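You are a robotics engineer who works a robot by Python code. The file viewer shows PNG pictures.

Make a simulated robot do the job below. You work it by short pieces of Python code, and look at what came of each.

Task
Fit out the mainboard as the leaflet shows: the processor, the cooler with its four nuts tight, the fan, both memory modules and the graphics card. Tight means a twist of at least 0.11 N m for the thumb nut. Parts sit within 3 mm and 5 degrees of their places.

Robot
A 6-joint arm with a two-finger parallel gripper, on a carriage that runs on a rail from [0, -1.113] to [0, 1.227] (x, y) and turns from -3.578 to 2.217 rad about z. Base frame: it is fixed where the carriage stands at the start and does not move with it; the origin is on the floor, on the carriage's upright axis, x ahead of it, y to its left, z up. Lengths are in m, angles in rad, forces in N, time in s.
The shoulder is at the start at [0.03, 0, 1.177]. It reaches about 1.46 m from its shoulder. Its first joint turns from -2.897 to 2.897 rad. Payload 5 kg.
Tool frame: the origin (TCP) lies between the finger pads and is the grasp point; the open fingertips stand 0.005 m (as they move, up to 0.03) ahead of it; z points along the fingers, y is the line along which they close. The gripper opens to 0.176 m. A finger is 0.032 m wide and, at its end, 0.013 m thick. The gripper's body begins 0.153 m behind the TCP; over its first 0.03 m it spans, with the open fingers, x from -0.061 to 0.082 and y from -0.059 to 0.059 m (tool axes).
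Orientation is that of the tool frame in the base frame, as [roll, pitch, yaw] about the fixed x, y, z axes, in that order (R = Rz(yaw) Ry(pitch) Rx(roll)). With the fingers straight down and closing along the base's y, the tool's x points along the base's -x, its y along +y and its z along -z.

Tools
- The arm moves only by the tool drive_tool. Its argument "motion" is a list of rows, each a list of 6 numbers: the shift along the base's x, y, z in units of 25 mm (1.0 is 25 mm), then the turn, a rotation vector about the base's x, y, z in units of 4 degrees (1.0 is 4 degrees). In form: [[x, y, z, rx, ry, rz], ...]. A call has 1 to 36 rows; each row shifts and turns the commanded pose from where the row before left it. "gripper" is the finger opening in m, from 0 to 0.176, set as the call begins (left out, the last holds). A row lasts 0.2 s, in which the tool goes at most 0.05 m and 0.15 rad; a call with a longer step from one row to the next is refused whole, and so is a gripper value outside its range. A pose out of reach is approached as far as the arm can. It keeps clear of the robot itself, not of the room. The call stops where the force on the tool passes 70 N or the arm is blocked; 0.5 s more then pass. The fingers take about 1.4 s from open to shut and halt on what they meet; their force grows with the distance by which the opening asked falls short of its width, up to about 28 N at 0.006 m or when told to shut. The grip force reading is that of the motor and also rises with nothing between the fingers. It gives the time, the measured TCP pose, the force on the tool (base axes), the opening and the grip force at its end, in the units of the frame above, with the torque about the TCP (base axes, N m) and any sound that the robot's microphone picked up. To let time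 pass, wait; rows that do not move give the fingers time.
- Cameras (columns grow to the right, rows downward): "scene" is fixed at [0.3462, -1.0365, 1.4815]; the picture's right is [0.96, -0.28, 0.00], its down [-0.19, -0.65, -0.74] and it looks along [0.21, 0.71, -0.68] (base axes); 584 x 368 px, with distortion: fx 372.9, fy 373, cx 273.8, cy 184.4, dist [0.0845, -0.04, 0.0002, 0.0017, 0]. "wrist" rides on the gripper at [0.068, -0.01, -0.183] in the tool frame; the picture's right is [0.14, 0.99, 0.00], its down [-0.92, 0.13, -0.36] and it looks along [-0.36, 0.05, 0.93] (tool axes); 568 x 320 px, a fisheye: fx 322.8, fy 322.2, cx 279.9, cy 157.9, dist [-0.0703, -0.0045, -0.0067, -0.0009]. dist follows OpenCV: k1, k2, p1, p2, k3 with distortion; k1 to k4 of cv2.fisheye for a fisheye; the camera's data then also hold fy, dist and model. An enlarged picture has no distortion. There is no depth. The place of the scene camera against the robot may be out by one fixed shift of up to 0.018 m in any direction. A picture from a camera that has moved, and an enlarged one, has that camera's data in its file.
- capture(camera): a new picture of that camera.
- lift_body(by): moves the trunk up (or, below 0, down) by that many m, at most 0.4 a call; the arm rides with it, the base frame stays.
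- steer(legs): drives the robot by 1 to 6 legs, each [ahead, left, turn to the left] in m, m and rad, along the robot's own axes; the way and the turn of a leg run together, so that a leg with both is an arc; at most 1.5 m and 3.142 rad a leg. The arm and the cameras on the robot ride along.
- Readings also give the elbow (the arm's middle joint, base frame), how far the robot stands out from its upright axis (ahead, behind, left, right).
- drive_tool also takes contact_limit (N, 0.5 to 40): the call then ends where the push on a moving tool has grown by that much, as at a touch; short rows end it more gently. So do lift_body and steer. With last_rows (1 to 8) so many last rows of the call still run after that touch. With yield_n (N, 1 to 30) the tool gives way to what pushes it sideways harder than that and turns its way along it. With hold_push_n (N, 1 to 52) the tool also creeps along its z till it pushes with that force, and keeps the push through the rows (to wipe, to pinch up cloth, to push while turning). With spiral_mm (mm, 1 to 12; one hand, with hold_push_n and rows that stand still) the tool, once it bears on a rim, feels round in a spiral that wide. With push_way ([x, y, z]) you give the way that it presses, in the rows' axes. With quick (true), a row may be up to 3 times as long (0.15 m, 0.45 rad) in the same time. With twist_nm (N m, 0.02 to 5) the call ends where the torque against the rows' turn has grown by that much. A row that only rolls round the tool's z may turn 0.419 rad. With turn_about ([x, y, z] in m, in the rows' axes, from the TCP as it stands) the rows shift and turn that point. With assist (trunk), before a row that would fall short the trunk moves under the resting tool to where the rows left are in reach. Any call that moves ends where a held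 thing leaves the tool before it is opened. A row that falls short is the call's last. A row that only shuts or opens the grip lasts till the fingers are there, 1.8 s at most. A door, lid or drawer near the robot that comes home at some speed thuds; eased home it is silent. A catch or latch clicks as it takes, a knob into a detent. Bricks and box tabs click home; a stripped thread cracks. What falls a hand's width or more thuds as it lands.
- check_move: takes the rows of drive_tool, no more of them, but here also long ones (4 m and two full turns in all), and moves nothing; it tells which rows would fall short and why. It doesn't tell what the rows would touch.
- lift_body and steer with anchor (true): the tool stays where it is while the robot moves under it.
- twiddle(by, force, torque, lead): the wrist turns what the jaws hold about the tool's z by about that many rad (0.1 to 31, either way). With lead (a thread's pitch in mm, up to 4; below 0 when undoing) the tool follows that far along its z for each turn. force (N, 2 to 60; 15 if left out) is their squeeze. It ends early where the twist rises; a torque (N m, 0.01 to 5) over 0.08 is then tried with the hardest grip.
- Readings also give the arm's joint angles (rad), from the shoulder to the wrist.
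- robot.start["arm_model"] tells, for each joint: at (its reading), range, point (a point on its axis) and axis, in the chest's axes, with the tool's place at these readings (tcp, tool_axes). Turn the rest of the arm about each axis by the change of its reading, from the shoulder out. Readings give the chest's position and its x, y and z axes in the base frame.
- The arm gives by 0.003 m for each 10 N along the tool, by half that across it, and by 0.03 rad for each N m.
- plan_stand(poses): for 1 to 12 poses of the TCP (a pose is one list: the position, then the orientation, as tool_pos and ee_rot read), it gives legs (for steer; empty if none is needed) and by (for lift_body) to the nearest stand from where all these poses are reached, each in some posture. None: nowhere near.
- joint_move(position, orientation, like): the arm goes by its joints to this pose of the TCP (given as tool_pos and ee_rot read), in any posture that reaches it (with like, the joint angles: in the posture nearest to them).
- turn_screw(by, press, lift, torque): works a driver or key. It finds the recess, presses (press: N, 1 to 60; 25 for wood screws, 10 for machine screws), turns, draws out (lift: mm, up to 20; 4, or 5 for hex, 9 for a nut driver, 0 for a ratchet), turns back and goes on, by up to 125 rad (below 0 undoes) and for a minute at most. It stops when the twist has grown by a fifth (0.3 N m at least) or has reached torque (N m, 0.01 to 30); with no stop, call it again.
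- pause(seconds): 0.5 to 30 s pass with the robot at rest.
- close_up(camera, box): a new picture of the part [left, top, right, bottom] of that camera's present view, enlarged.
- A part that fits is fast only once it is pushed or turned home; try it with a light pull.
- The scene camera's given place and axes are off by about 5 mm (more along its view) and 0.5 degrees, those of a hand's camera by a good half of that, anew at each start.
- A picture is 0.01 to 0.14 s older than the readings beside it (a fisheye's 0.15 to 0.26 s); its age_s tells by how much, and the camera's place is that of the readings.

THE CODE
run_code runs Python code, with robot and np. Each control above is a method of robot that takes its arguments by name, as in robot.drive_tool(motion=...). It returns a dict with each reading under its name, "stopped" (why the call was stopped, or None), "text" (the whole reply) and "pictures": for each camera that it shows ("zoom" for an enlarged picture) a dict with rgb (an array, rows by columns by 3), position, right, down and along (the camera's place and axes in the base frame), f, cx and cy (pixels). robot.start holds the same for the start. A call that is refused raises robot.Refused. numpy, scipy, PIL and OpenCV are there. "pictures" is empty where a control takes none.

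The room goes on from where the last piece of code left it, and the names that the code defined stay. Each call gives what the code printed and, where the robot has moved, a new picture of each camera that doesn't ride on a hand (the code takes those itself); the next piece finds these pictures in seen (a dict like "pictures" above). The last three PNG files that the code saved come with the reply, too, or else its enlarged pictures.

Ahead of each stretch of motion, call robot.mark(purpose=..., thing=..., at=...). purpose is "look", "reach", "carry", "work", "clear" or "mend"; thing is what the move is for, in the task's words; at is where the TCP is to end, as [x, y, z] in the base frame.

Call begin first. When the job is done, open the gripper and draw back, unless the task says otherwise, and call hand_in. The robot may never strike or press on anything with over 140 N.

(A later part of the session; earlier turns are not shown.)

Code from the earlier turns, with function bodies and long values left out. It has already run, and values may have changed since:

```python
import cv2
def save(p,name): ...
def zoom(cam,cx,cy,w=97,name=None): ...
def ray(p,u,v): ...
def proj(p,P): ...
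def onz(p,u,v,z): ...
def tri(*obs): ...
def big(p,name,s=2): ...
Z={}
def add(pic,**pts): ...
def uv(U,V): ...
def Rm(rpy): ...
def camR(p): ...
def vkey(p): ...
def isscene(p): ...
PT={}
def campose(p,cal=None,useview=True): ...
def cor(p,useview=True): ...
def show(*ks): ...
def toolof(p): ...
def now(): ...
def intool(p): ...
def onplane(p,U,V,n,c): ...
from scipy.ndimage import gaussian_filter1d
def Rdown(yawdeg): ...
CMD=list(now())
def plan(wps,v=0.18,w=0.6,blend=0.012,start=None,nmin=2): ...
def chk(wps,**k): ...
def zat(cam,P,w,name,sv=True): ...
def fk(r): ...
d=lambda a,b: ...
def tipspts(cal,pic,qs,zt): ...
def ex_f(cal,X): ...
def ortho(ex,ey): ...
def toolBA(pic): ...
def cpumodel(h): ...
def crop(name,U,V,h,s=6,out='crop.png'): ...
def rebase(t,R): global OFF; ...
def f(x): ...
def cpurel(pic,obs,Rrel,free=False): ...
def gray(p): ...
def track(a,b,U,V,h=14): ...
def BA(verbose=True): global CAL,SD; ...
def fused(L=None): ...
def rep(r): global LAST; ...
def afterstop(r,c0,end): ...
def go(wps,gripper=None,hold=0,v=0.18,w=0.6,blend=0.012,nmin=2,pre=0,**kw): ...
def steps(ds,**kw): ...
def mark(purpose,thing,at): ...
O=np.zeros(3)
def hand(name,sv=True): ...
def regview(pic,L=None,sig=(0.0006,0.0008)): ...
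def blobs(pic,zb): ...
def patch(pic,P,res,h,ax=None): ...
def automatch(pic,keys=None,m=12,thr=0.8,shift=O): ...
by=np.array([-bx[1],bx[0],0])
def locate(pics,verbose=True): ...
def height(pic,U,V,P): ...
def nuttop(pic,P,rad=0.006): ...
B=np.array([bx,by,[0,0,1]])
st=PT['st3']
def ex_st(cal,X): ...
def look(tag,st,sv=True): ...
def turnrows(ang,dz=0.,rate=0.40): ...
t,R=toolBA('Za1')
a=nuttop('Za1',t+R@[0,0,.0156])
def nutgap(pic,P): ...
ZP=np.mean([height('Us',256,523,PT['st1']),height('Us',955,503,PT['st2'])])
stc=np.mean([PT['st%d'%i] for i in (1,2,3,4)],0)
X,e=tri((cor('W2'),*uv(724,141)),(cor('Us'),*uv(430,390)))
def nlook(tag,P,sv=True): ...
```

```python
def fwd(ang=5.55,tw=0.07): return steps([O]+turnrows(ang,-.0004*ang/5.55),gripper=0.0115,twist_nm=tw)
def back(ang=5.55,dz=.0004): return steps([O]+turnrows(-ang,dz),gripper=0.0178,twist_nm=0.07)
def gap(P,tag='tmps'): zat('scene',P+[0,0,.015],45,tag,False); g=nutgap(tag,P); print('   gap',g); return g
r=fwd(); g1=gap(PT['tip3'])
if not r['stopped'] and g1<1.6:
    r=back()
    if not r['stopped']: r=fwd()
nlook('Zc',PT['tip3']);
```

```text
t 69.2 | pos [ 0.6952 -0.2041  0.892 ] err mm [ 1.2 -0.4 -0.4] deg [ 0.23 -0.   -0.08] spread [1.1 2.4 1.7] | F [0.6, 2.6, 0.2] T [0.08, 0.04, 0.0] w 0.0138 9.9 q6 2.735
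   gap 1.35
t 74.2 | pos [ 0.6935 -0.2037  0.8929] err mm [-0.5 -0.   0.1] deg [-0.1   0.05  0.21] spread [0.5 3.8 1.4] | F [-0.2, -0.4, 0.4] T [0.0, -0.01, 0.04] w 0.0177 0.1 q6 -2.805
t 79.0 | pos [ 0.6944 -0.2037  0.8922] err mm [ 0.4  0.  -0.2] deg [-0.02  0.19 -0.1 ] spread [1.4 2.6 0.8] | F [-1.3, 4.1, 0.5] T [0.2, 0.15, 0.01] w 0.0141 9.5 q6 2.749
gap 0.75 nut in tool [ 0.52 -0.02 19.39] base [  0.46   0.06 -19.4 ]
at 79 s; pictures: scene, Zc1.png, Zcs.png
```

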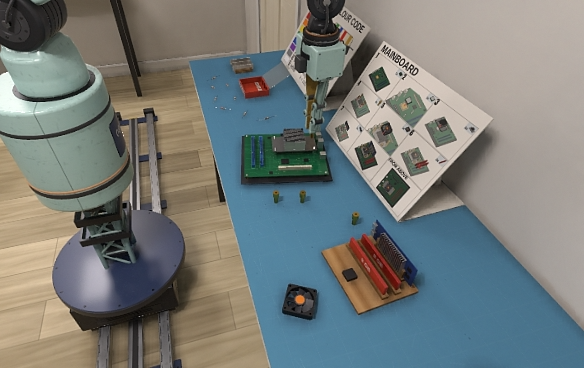

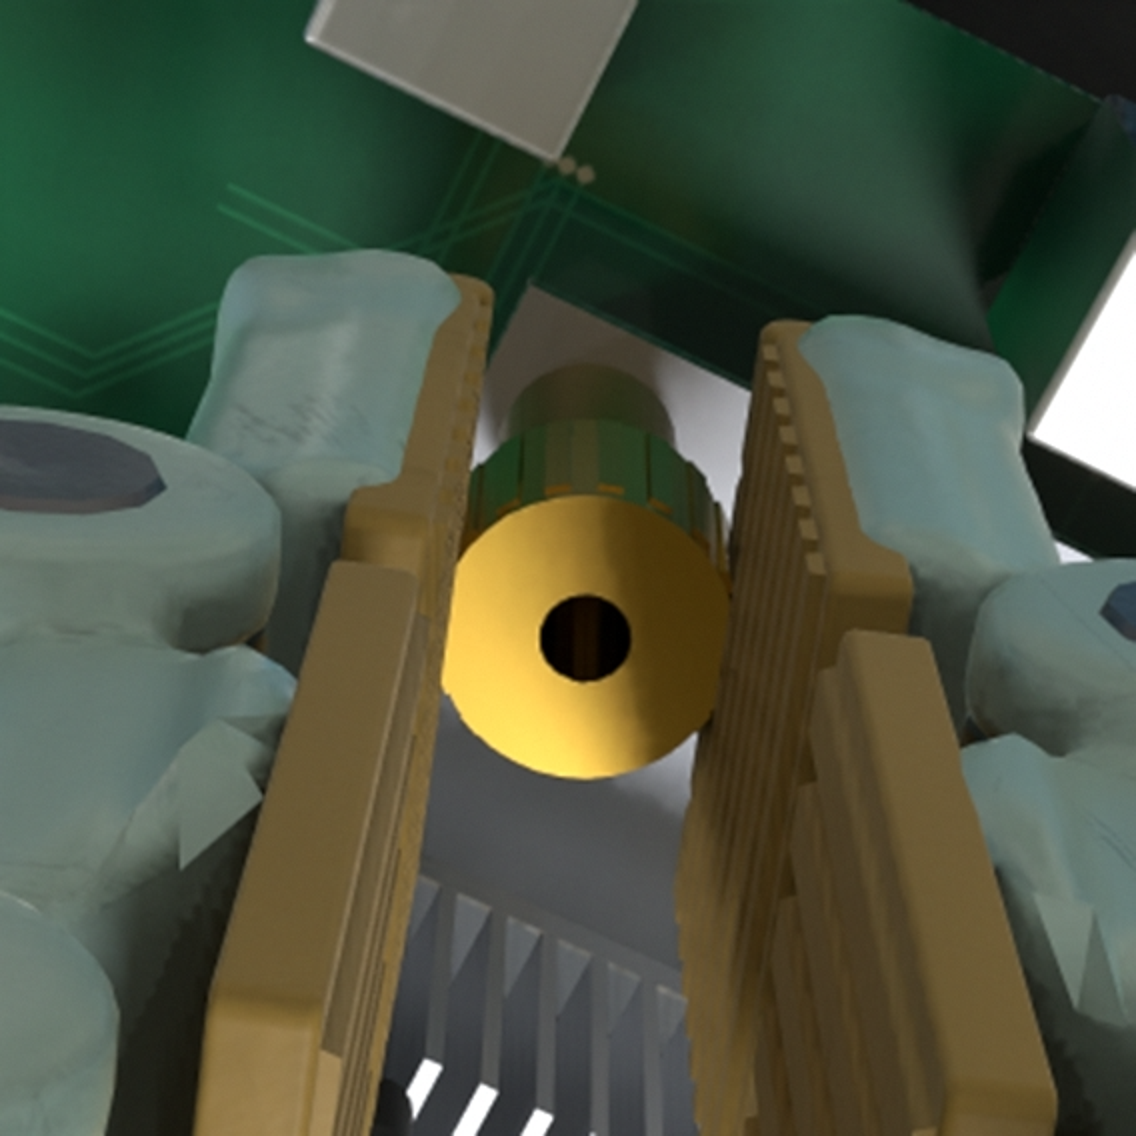

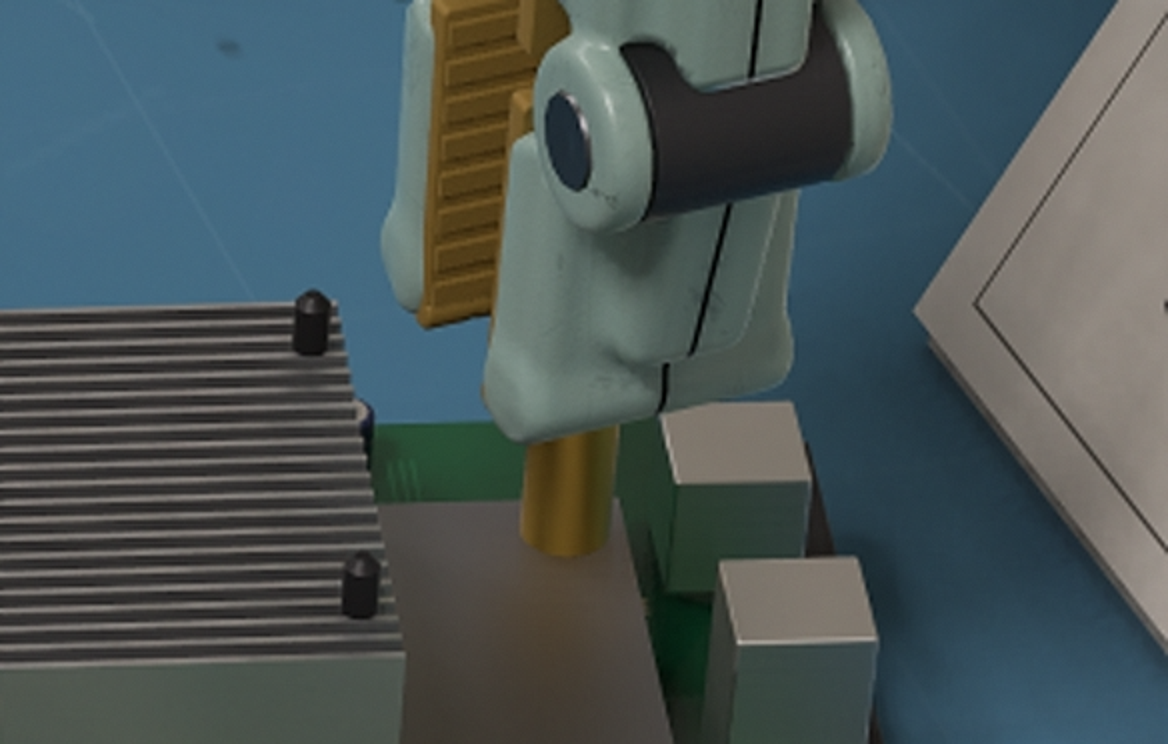

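```python
r=back()
if not r['stopped']:
    keep=CMD[0].copy(); r=fwd(tw=0.06); print(r['text'])
nlook('Zd',PT['tip3']);
```

```text
t 83.9 | pos [ 0.6937 -0.2045  0.8923] err mm [-0.3 -0.7 -0.5] deg [-0.    0.26 -0.01] spread [0.7 2.4 0.7] | F [0.7, -0.8, 0.1] T [0.05, 0.01, 0.03] w 0.0176 0.0 q6 -2.803
t 88.7 | pos [ 0.6946 -0.2036  0.8927] err mm [0.6 0.1 0.3] deg [ 0.42  0.66 -0.27] spread [2.5 2.4 1.9] | F [-3.9, 1.7, 0.4] T [0.08, 0.13, 0.02] w 0.014 9.9 q6 2.738
time_s: 88.7
tool_pos: [0.6935, -0.2033, 0.8925]
ee_rot: [-3.133, 0.01, 0.094]
force: [-3.9, 1.7, 0.4]
torque: [0.08, 0.13, 0.02]
width: 0.014
gripper_force: 9.9
joint angles: [0.298, 0.723, 0.0, 1.991, 0.01, 0.442, 2.738]
elbow: [0.4747, -0.135, 1.6346]
joints allow a turn about the tool's z of: [0.175, -5.76]
trunk travel left (down, up): [-0.144, 0.206]
robot x, y, heading: [-0.0006, -0.0004, 0.001]
stands out: [0.786, 0.247, 1.457, 1.343]
chest position: [0.0001, -0.0011, 1.1767]
chest axes: [[1.0, -0.0001, -0.0001], [0.0001, 1.0, 0.0], [0.0001, 0.0, 1.0]]
gap 0.15 nut in tool [ 0.51 -0.03 19.99] base [  0.28   0.23 -20.  ]
at 89 s; pictures: scene, Zd1.png, Zds.png
```

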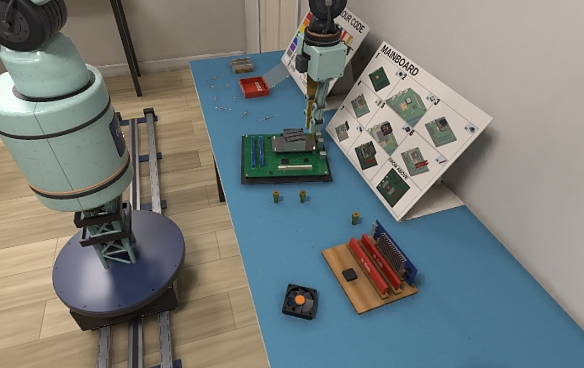

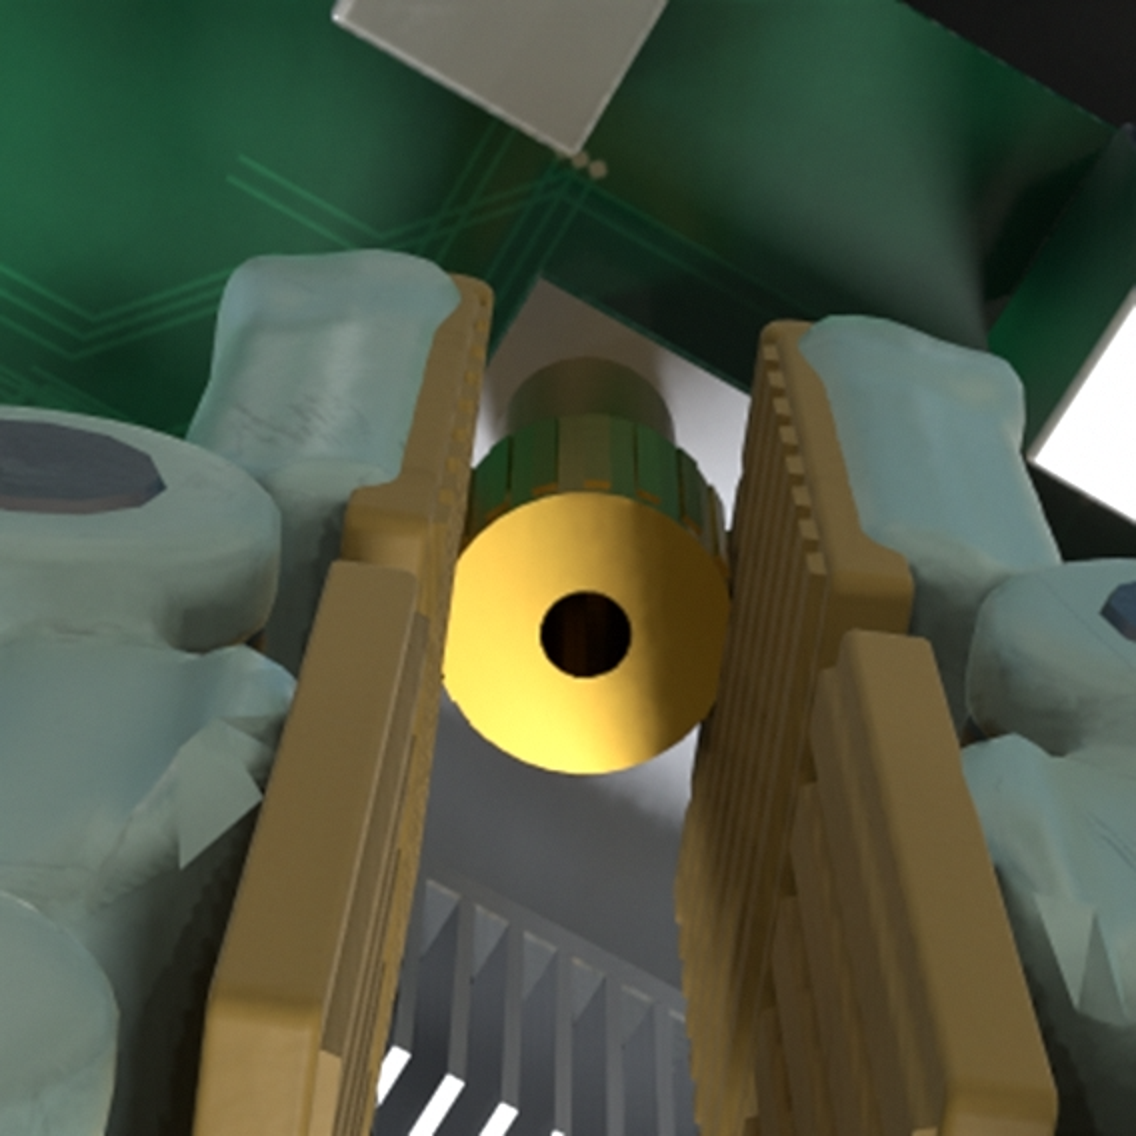

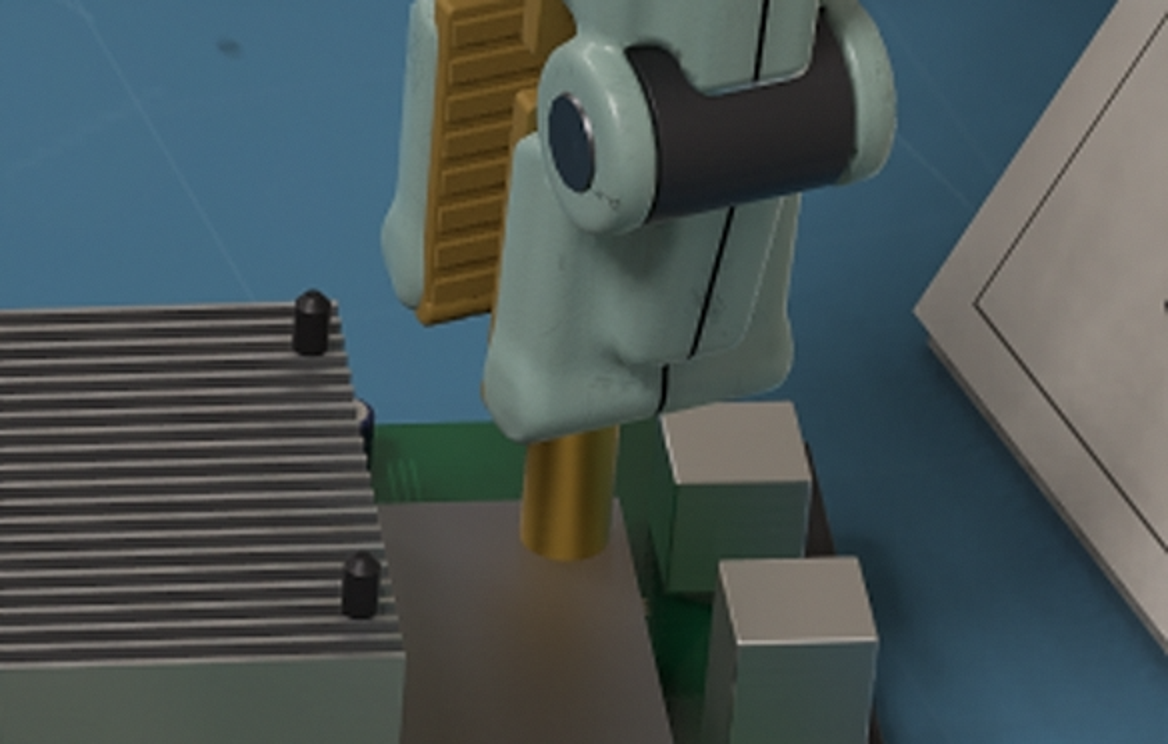

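```python
r=back(4.6)
if not r['stopped']:
    keep=list(CMD); q0=r['joint angles'][-1]
    r=steps([O]+turnrows(4.6,-.0003,rate=0.2),gripper=0.0115,twist_nm=0.06); print(r['text'])
nlook('Ze',PT['tip3']);
```

```text
t 93.2 | pos [ 0.6939 -0.2042  0.8928] err mm [-0.1 -0.5 -0. ] deg [-0.02  0.19  0.2 ] spread [2.6 0.8 0.7] | F [0.2, -0.7, -0.9] T [-0.01, -0.01, -0.01] w 0.0175 0.1 q6 -1.857
t 99.0 | pos [ 0.6936 -0.2038  0.8915] err mm [-0.4 -0.1 -1. ] deg [-0.12  0.09 -0.26] spread [2.1 4.1 0.6] | F [0.9, 0.5, 1.1] T [-0.01, 0.16, 0.01] w 0.0141 9.5 q6 2.752
time_s: 99.0
tool_pos: [0.6934, -0.2021, 0.8912]
ee_rot: [3.139, 0.0, 0.096]
force: [0.9, 0.5, 1.1]
torque: [-0.01, 0.16, 0.01]
width: 0.0141
gripper_force: 9.5
joint angles: [0.297, 0.719, 0.0, 2.004, -0.003, 0.421, 2.752]
elbow: [0.4704, -0.136, 1.6354]
joints allow a turn about the tool's z of: [0.175, -5.76]
trunk travel left (down, up): [-0.144, 0.206]
robot x, y, heading: [-0.0006, -0.0003, 0.001]
stands out: [0.784, 0.247, 1.457, 1.343]
chest position: [0.0004, -0.0009, 1.1767]
chest axes: [[1.0, 0.0001, -0.0003], [-0.0001, 1.0, -0.0002], [0.0003, 0.0002, 1.0]]
gap -0.3 nut in tool [ 0.58 -0.07 20.24] base [  0.54   0.09 -20.24]
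at 99 s; pictures: scene, Ze1.png, Zes.png
```

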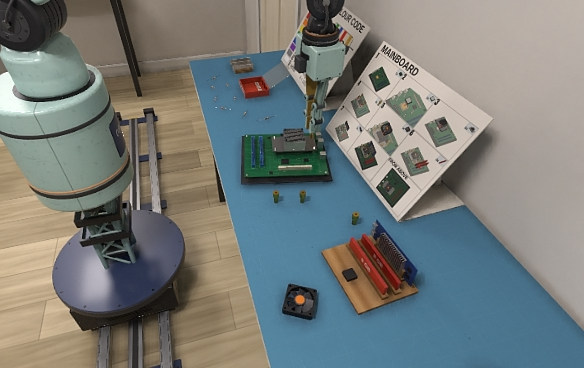

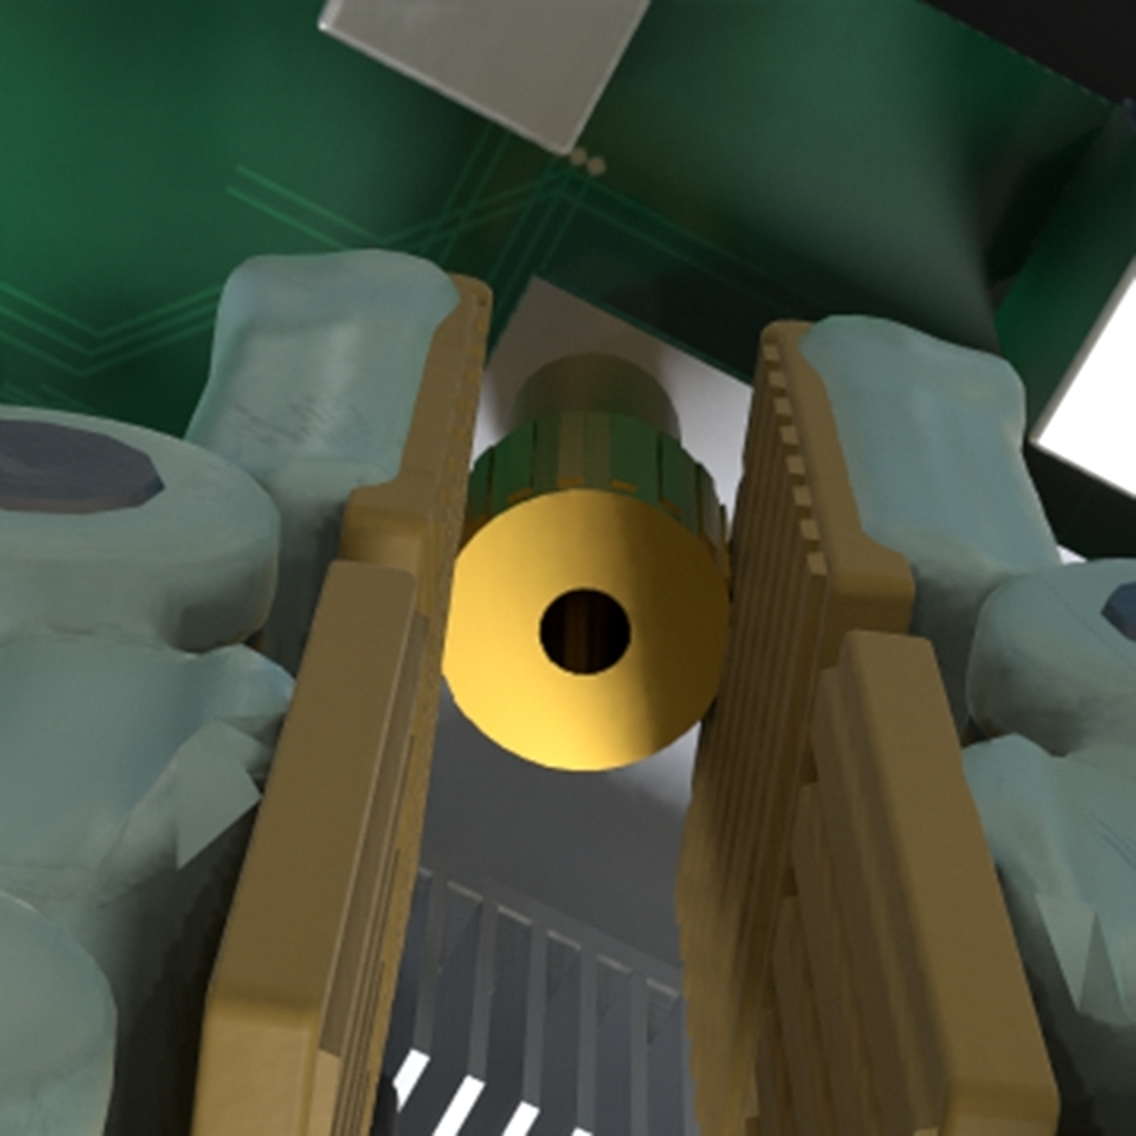

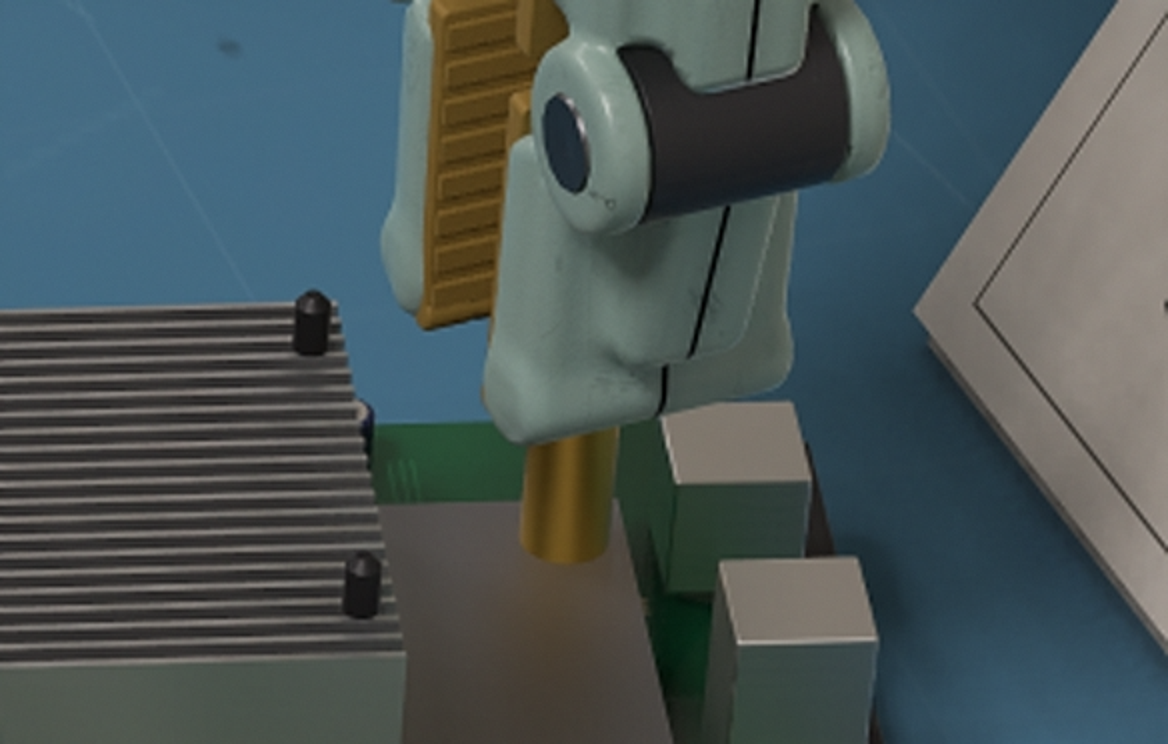

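```python
r=back(4.6,.0003)
if not r['stopped']:
    keep=list(CMD); q0=r['joint angles'][-1]
    r=steps([O,O]+turnrows(3.5,-.0002,rate=0.12),gripper=0.0115,twist_nm=0.06); print(r['text'])
nlook('Zf',PT['tip3']);
```

```text
t 103.2 | pos [ 0.6943 -0.2037  0.8926] err mm [ 0.3 -0.  -0.2] deg [0.16 0.13 0.27] spread [2.8 0.6 0.7] | F [0.1, -0.3, -0.3] T [0.03, 0.01, -0.01] w 0.0177 0.0 q6 -1.866
t 106.7 | pos [ 0.6938 -0.2035  0.8919] err mm [-0.2  0.2 -0.7] deg [  0.12  -0.24 160.19] spread [1.6 1.  0.5] | F [-0.4, -0.5, 0.1] T [0.03, 0.01, 0.04] w 0.0142 9.6 q6 -1.159
    {'stopped': 'stopped in row 10: the torque grew by the amount asked; the commanded pose is now the measured one'}
time_s: 106.7
tool_pos: [0.6945, -0.204, 0.8916]
ee_rot: [3.14, 0.001, -2.287]
force: [-0.4, -0.5, 0.1]
torque: [0.03, 0.01, 0.04]
width: 0.0142
gripper_force: 9.6
joint angles: [0.298, 0.719, 0.0, 2.002, 0.007, 0.422, -1.159]
elbow: [0.4681, -0.1363, 1.6388]
joints allow a turn about the tool's z of: [4.189, -1.745]
trunk travel left (down, up): [-0.144, 0.206]
robot x, y, heading: [-0.0006, -0.0003, 0.001]
stands out: [0.765, 0.247, 1.457, 1.343]
chest position: [0.0001, -0.0011, 1.1767]
chest axes: [[1.0, 0.0, 0.0], [0.0, 1.0, 0.0], [0.0, 0.0, 1.0]]
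stopped in row 10: the torque grew by the amount asked; the commanded pose is now the measured one
gap -0.4 nut in tool [ 0.2  -0.11 19.66] base [ -0.07  -0.16 -19.66]
at 107 s; pictures: scene, Zf1.png, Zfs.png
```

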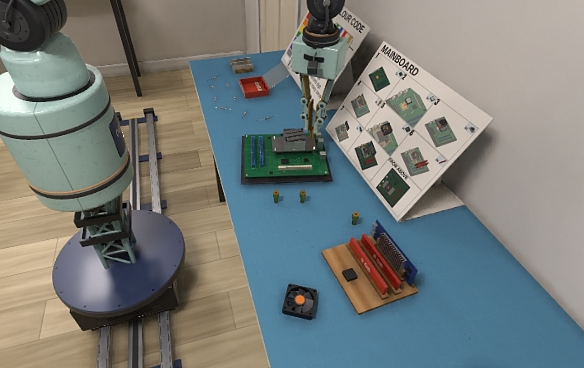

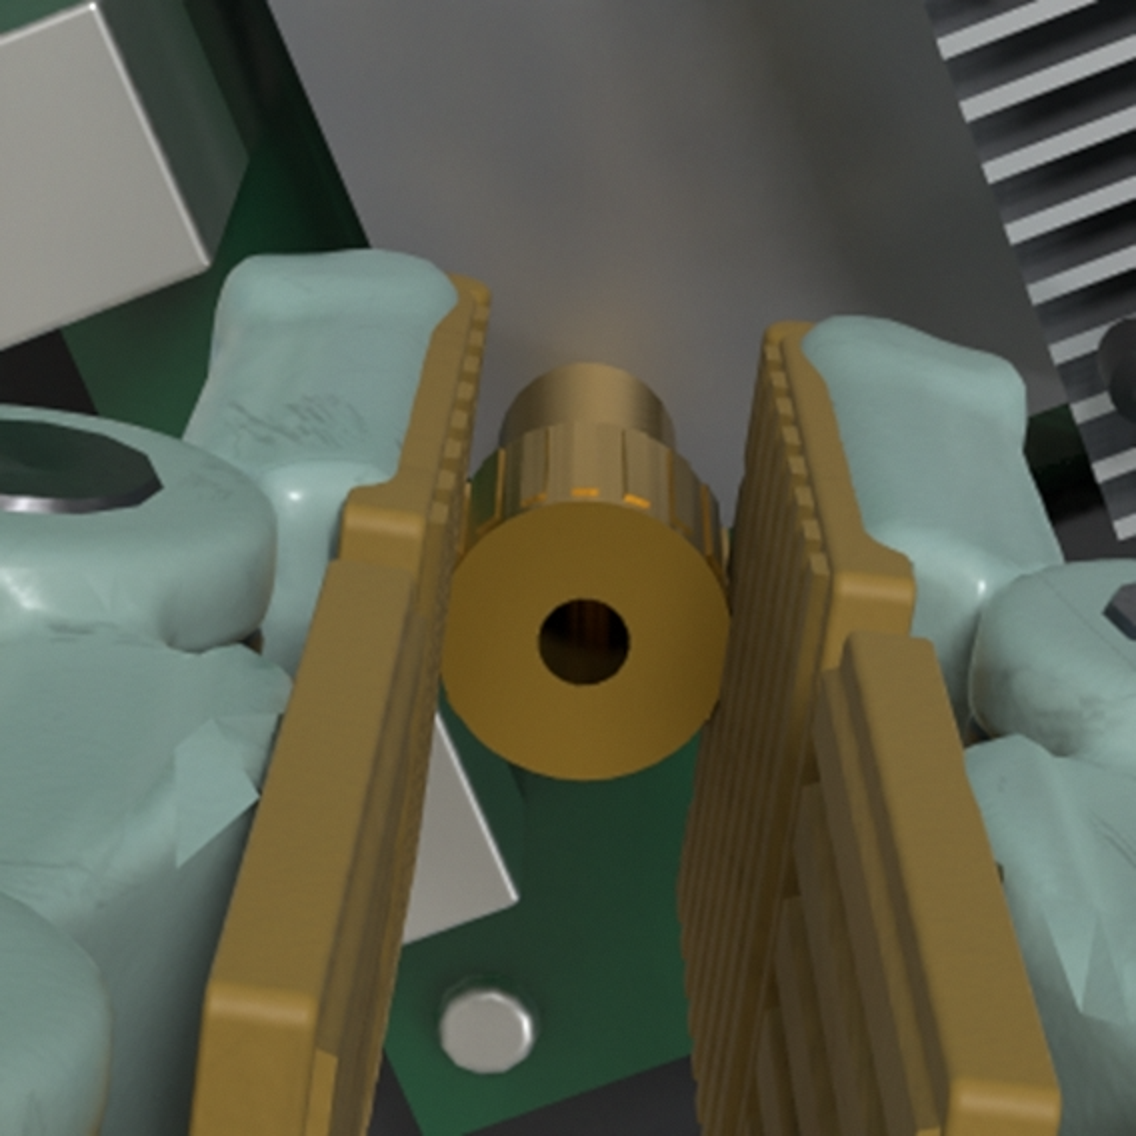

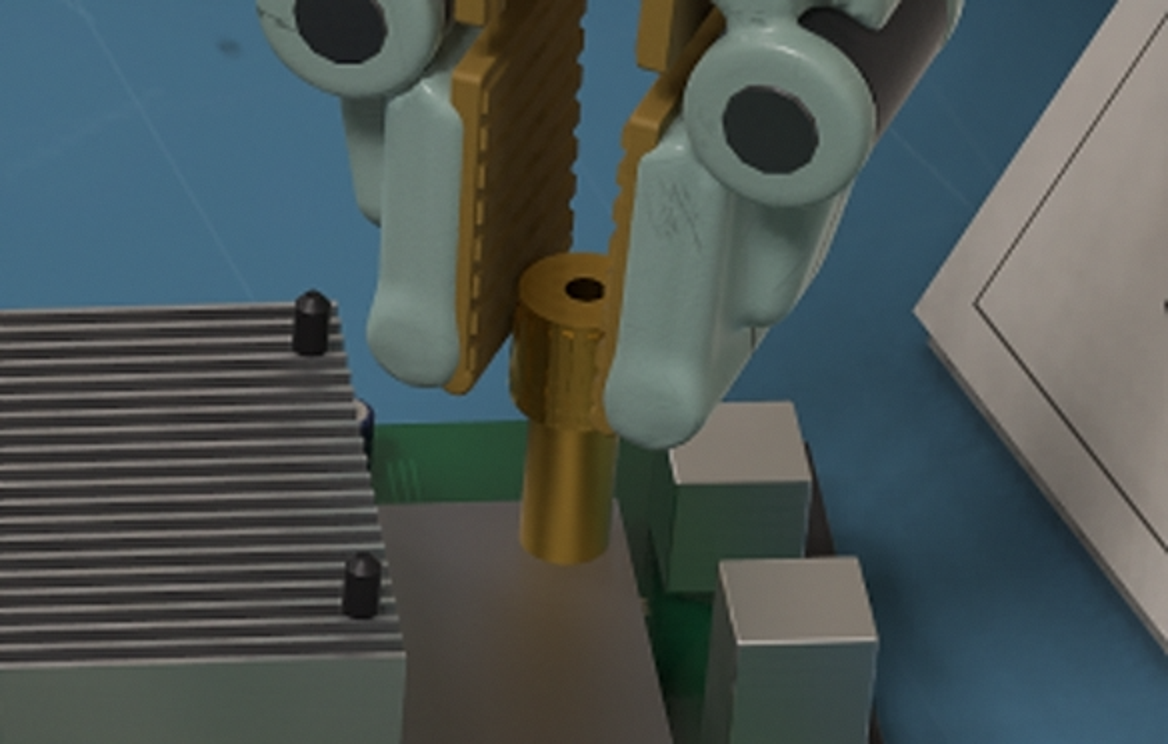

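```python
r=steps([O,O]+turnrows(1.0,0,rate=0.04),gripper=0.006,twist_nm=0.15); print(r['text'])
nlook('Zg',PT['tip3']);
```

```text
t 112.8 | pos [ 0.6939 -0.2032  0.8917] err mm [ 0.1  0.3 -0.3] deg [-0.03 -0.16 33.02] spread [0.8 1.1 0.4] | F [-0.2, -0.1, -0.5] T [-0.01, 0.0, 0.1] w 0.0141 27.8 q6 -0.733
    {'stopped': 'stopped in row 14: the torque grew by the amount asked; the commanded pose is now the measured one'}
time_s: 112.8
tool_pos: [0.6943, -0.2038, 0.8915]
ee_rot: [3.14, 0.001, -2.711]
force: [-0.2, -0.1, -0.5]
torque: [-0.01, 0.0, 0.1]
width: 0.0141
gripper_force: 27.8
joint angles: [0.298, 0.719, 0.0, 2.004, 0.005, 0.419, -0.733]
elbow: [0.4681, -0.1363, 1.6388]
joints allow a turn about the tool's z of: [3.665, -2.269]
trunk travel left (down, up): [-0.144, 0.206]
robot x, y, heading: [-0.0006, -0.0003, 0.001]
stands out: [0.76, 0.247, 1.457, 1.343]
chest position: [0.0001, -0.0011, 1.1767]
chest axes: [[1.0, 0.0, 0.0], [0.0, 1.0, 0.0], [0.0, 0.0, 1.0]]
stopped in row 14: the torque grew by the amount asked; the commanded pose is now the measured one
gap -0.4 nut in tool [ 0.25 -0.13 19.4 ] base [ -0.17  -0.17 -19.4 ]
at 113 s; pictures: scene, Zg1.png, Zgs.png
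```

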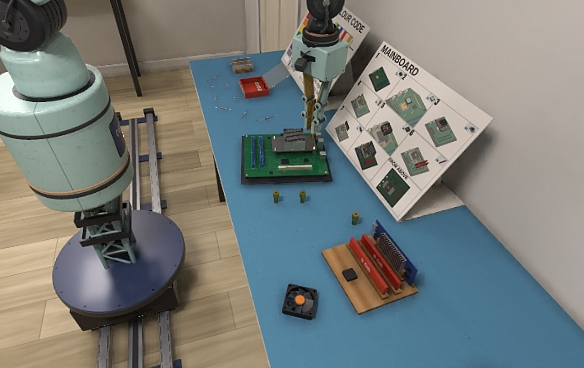

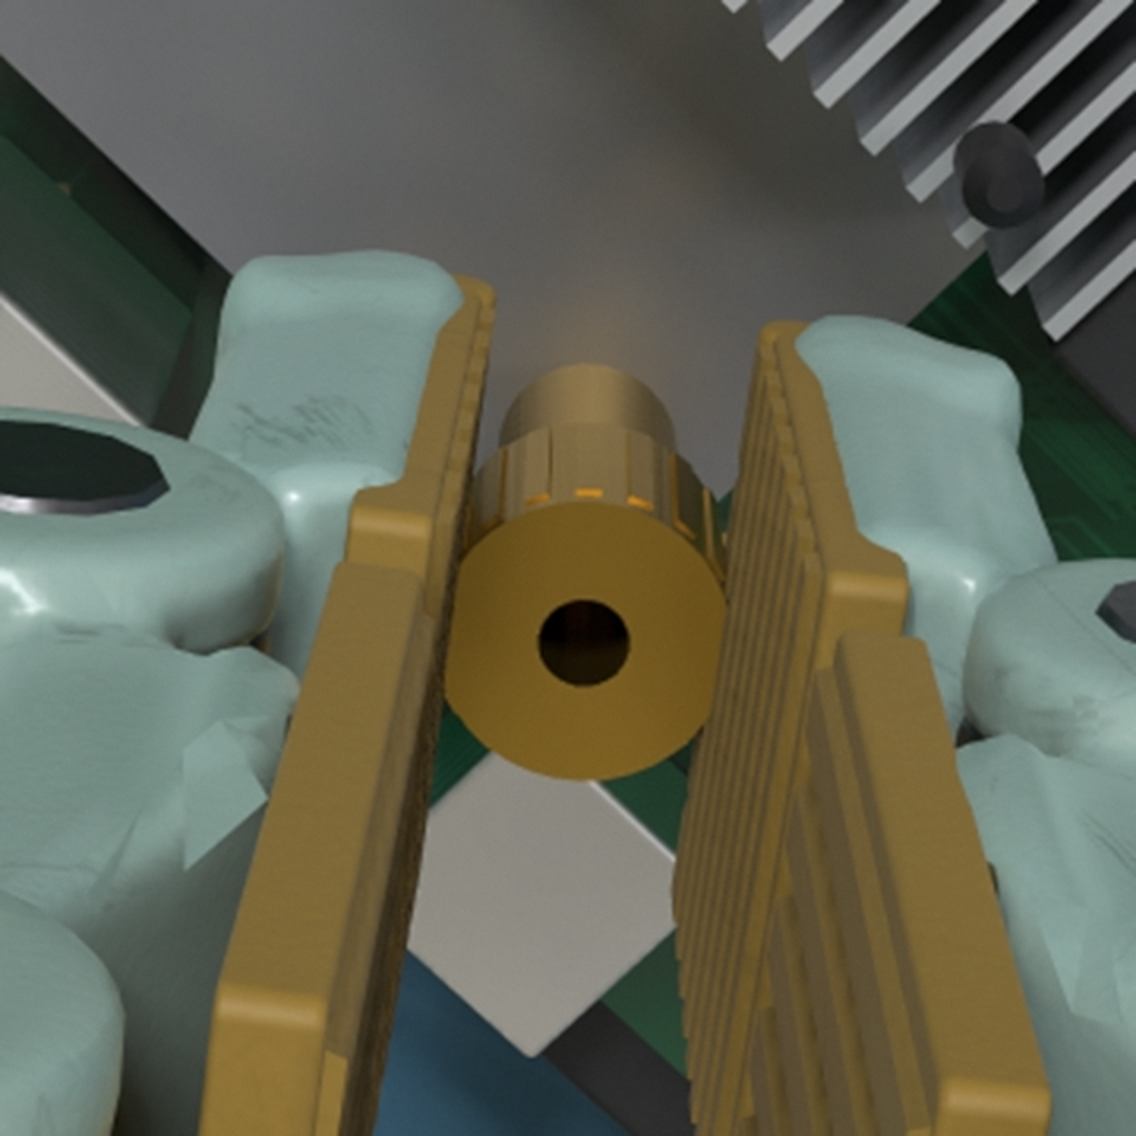

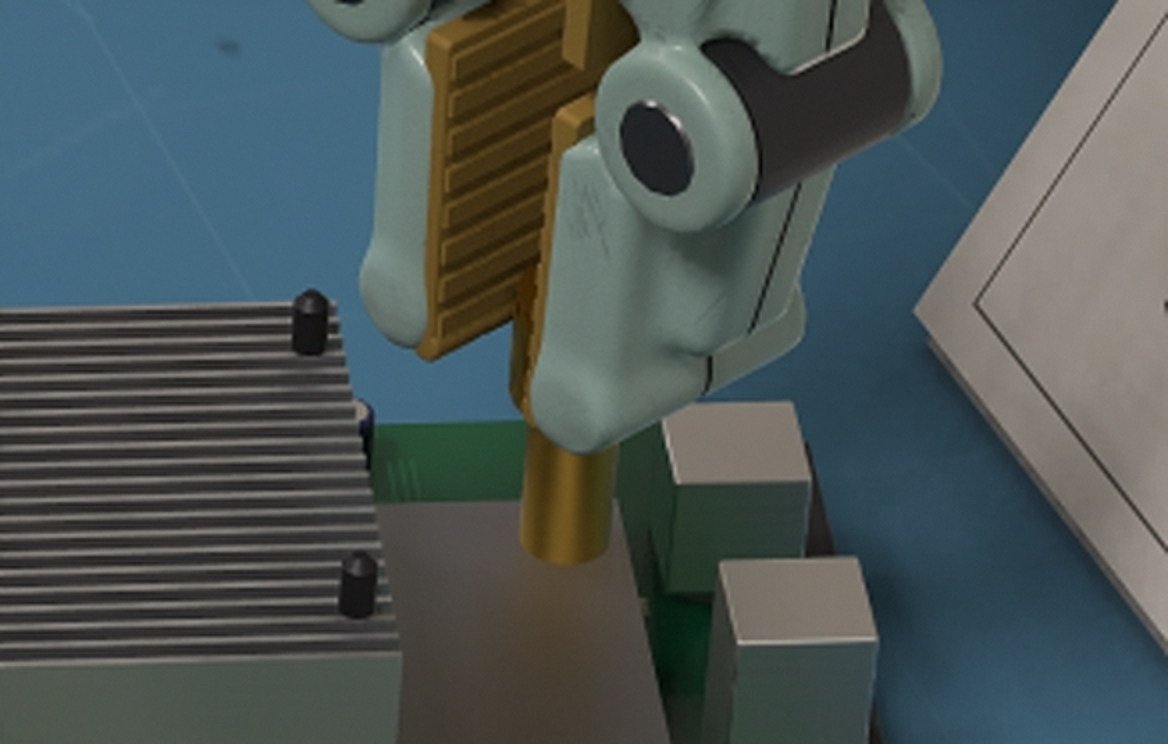

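```python
AX=np.array([.00035,-.0001,0]); ZN=0.0182
def leave():
    mark('clear','thumb nut',np.r_[CMD[0][:2],.915])
    return go([(np.r_[CMD[0][:2],.915],None)],gripper=0.0178,pre=1,v=0.12)
def yawof(R): return np.degrees(np.arctan2(-R[0,1],R[1,1]))
def yawpath(pts,y0,y1):
    "waypoints through pts whose yaw runs evenly from y0 to y1 along the path"
    P=[CMD[0]]+[np.array(p,float) for p in pts]; out=[]; L=np.r_[0,np.cumsum([np.linalg.norm((P[i+1]-P[i])*[1,1,0.0]) for i in range(len(pts))])]; Y=y0+(y1-y0)*L/L[-1]
    for i in range(len(pts)):
        n=max(1,int(np.ceil(abs(Y[i+1]-Y[i])/90)))
        for j in range(1,n+1): out.append((P[i]+(P[i+1]-P[i])*j/n,Rdown(Y[i]+(Y[i+1]-Y[i])*j/n)))
    return out
def reachnut(n,y0,y1,tag):
    g=PT[n]+[0,0,ZN]-Rdown(y1)@AX
    mark('reach','thumb nut',g)
    r=go(yawpath([np.r_[g[:2],.905],g],y0,y1),gripper=0.030,hold=2,w=0.7)
    hand(tag+'1'); regview(tag+'1'); t,R=toolBA(tag+'1')
    zt=t[2]-PT[n][2]; X=onplane(intool(tag+'1'),*nuttop(tag+'1',PT[n]),[0,0,1],zt); print('nut in tool',1e3*X); return X
def carrynut(X,tip,y0,y1,tag,off=(0,0)):
    R=CMD[1]; r=steps([R@np.r_[(X-AX)[:2],0],O,O],gripper=0.012)
    assert 0.013<r['width']<0.018
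    g=PT[tip]+[0,0,.034+X[2]+.0025]-Rdown(y1)@AX-np.r_[off,0]
    mark('carry','thumb nut',g-[0,0,.008])
    r=go(yawpath([np.r_[CMD[0][:2],.94],np.r_[g[:2],.94],g],y0,y1),hold=3,w=0.7)
    return align(X[2],tip,tag)
def align(zt,tip,tag):
    hand(tag+'1'); regview(tag+'1'); Z[tag+'2']=zoom('wrist',280,120,300); zat('scene',PT[tip]+[0,0,.015],45,tag+'s')
    automatch(tag+'2'); t,R=locate([tag+'2'])
    nin=onplane(intool(tag+'1'),*nuttop(tag+'1',t+R@[0,0,zt]),[0,0,1],zt); bot=t+R@(nin+[0,0,.034]); dv=PT[tip]-bot
    print('nut in tool',1e3*nin,'to stud',1e3*dv,'scene px bottom',2*proj(cor(tag+'s'),bot)+.5,'rim height',nutgap(tag+'s',PT[tip]+[0,0,0]))
    return dv
leave()
X=reachnut('n1',yawof(CMD[1]),55,'Na')
if np.linalg.norm(X[:2])<0.003: dv=carrynut(X,'tip1',55,77,'Nb')
```

```text
t 114.4 | pos [ 0.6945 -0.2032  0.9151] err mm [0.6 0.  0.1] deg [-0.   -0.06 -0.06] spread [0.4 0.5 1.4] | F [1.0, 0.5, -0.2] T [-0.02, 0.06, 0.01] w 0.0179 0.0 q6 -0.731
t 117.2 | pos [ 0.5266 -0.3992  0.8545] err mm [ 0.1 -0.3  1.3] deg [ 0.27 -0.01 -0.24] spread [0.3 0.8 2.8] | F [-0.1, 0.0, 0.3] T [0.01, -0.01, 0.01] w 0.0304 0.0 q6 -1.648
    {'mean force': [-0.13, -0.22, -0.18]}
nut in tool [ 0.0429 -0.2645 19.5495]
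t 118.6 | pos [ 0.527  -0.3994  0.8549] err mm [ 0.1 -0.6  1.8] deg [ 0.21 -0.07 -0.24] spread [0.6 0.8 1.6] | F [-0.8, -0.5, 0.0] T [-0.03, 0.01, 0.01] w 0.014 7.1 q6 -1.648
    {'mean force': [-0.31, -0.34, 0.06]}
t 121.5 | pos [ 0.5716 -0.2333  0.9024] err mm [-0.4 -0.5  0.1] deg [ 0.02  0.07 -0.28] spread [0.9 0.5 1.4] | F [-0.3, -0.7, -0.3] T [-0.01, 0.01, 0.01] w 0.014 7.5 q6 -1.745
    {'mean force': [0.44, -0.13, -0.48]}
Nb2 matched 17 of 17 median shift mm [ 0.2849 -0.4255  0.    ]
located [ 0.5713 -0.2329  0.9022] vs cmd mm [-0.72 -0.12 -0.14] deg [ 0.02  0.07 -0.24] rms px 0.06 17
nut in tool [ 0.1961 -0.0716 19.5495] to stud [ 0.7786 -0.0507 -2.3624] scene px bottom [[570.4741 462.7838]] rim height -1.15
at 122 s; pictures: scene, Na1.png, Nb1.png, Nbs.png
```

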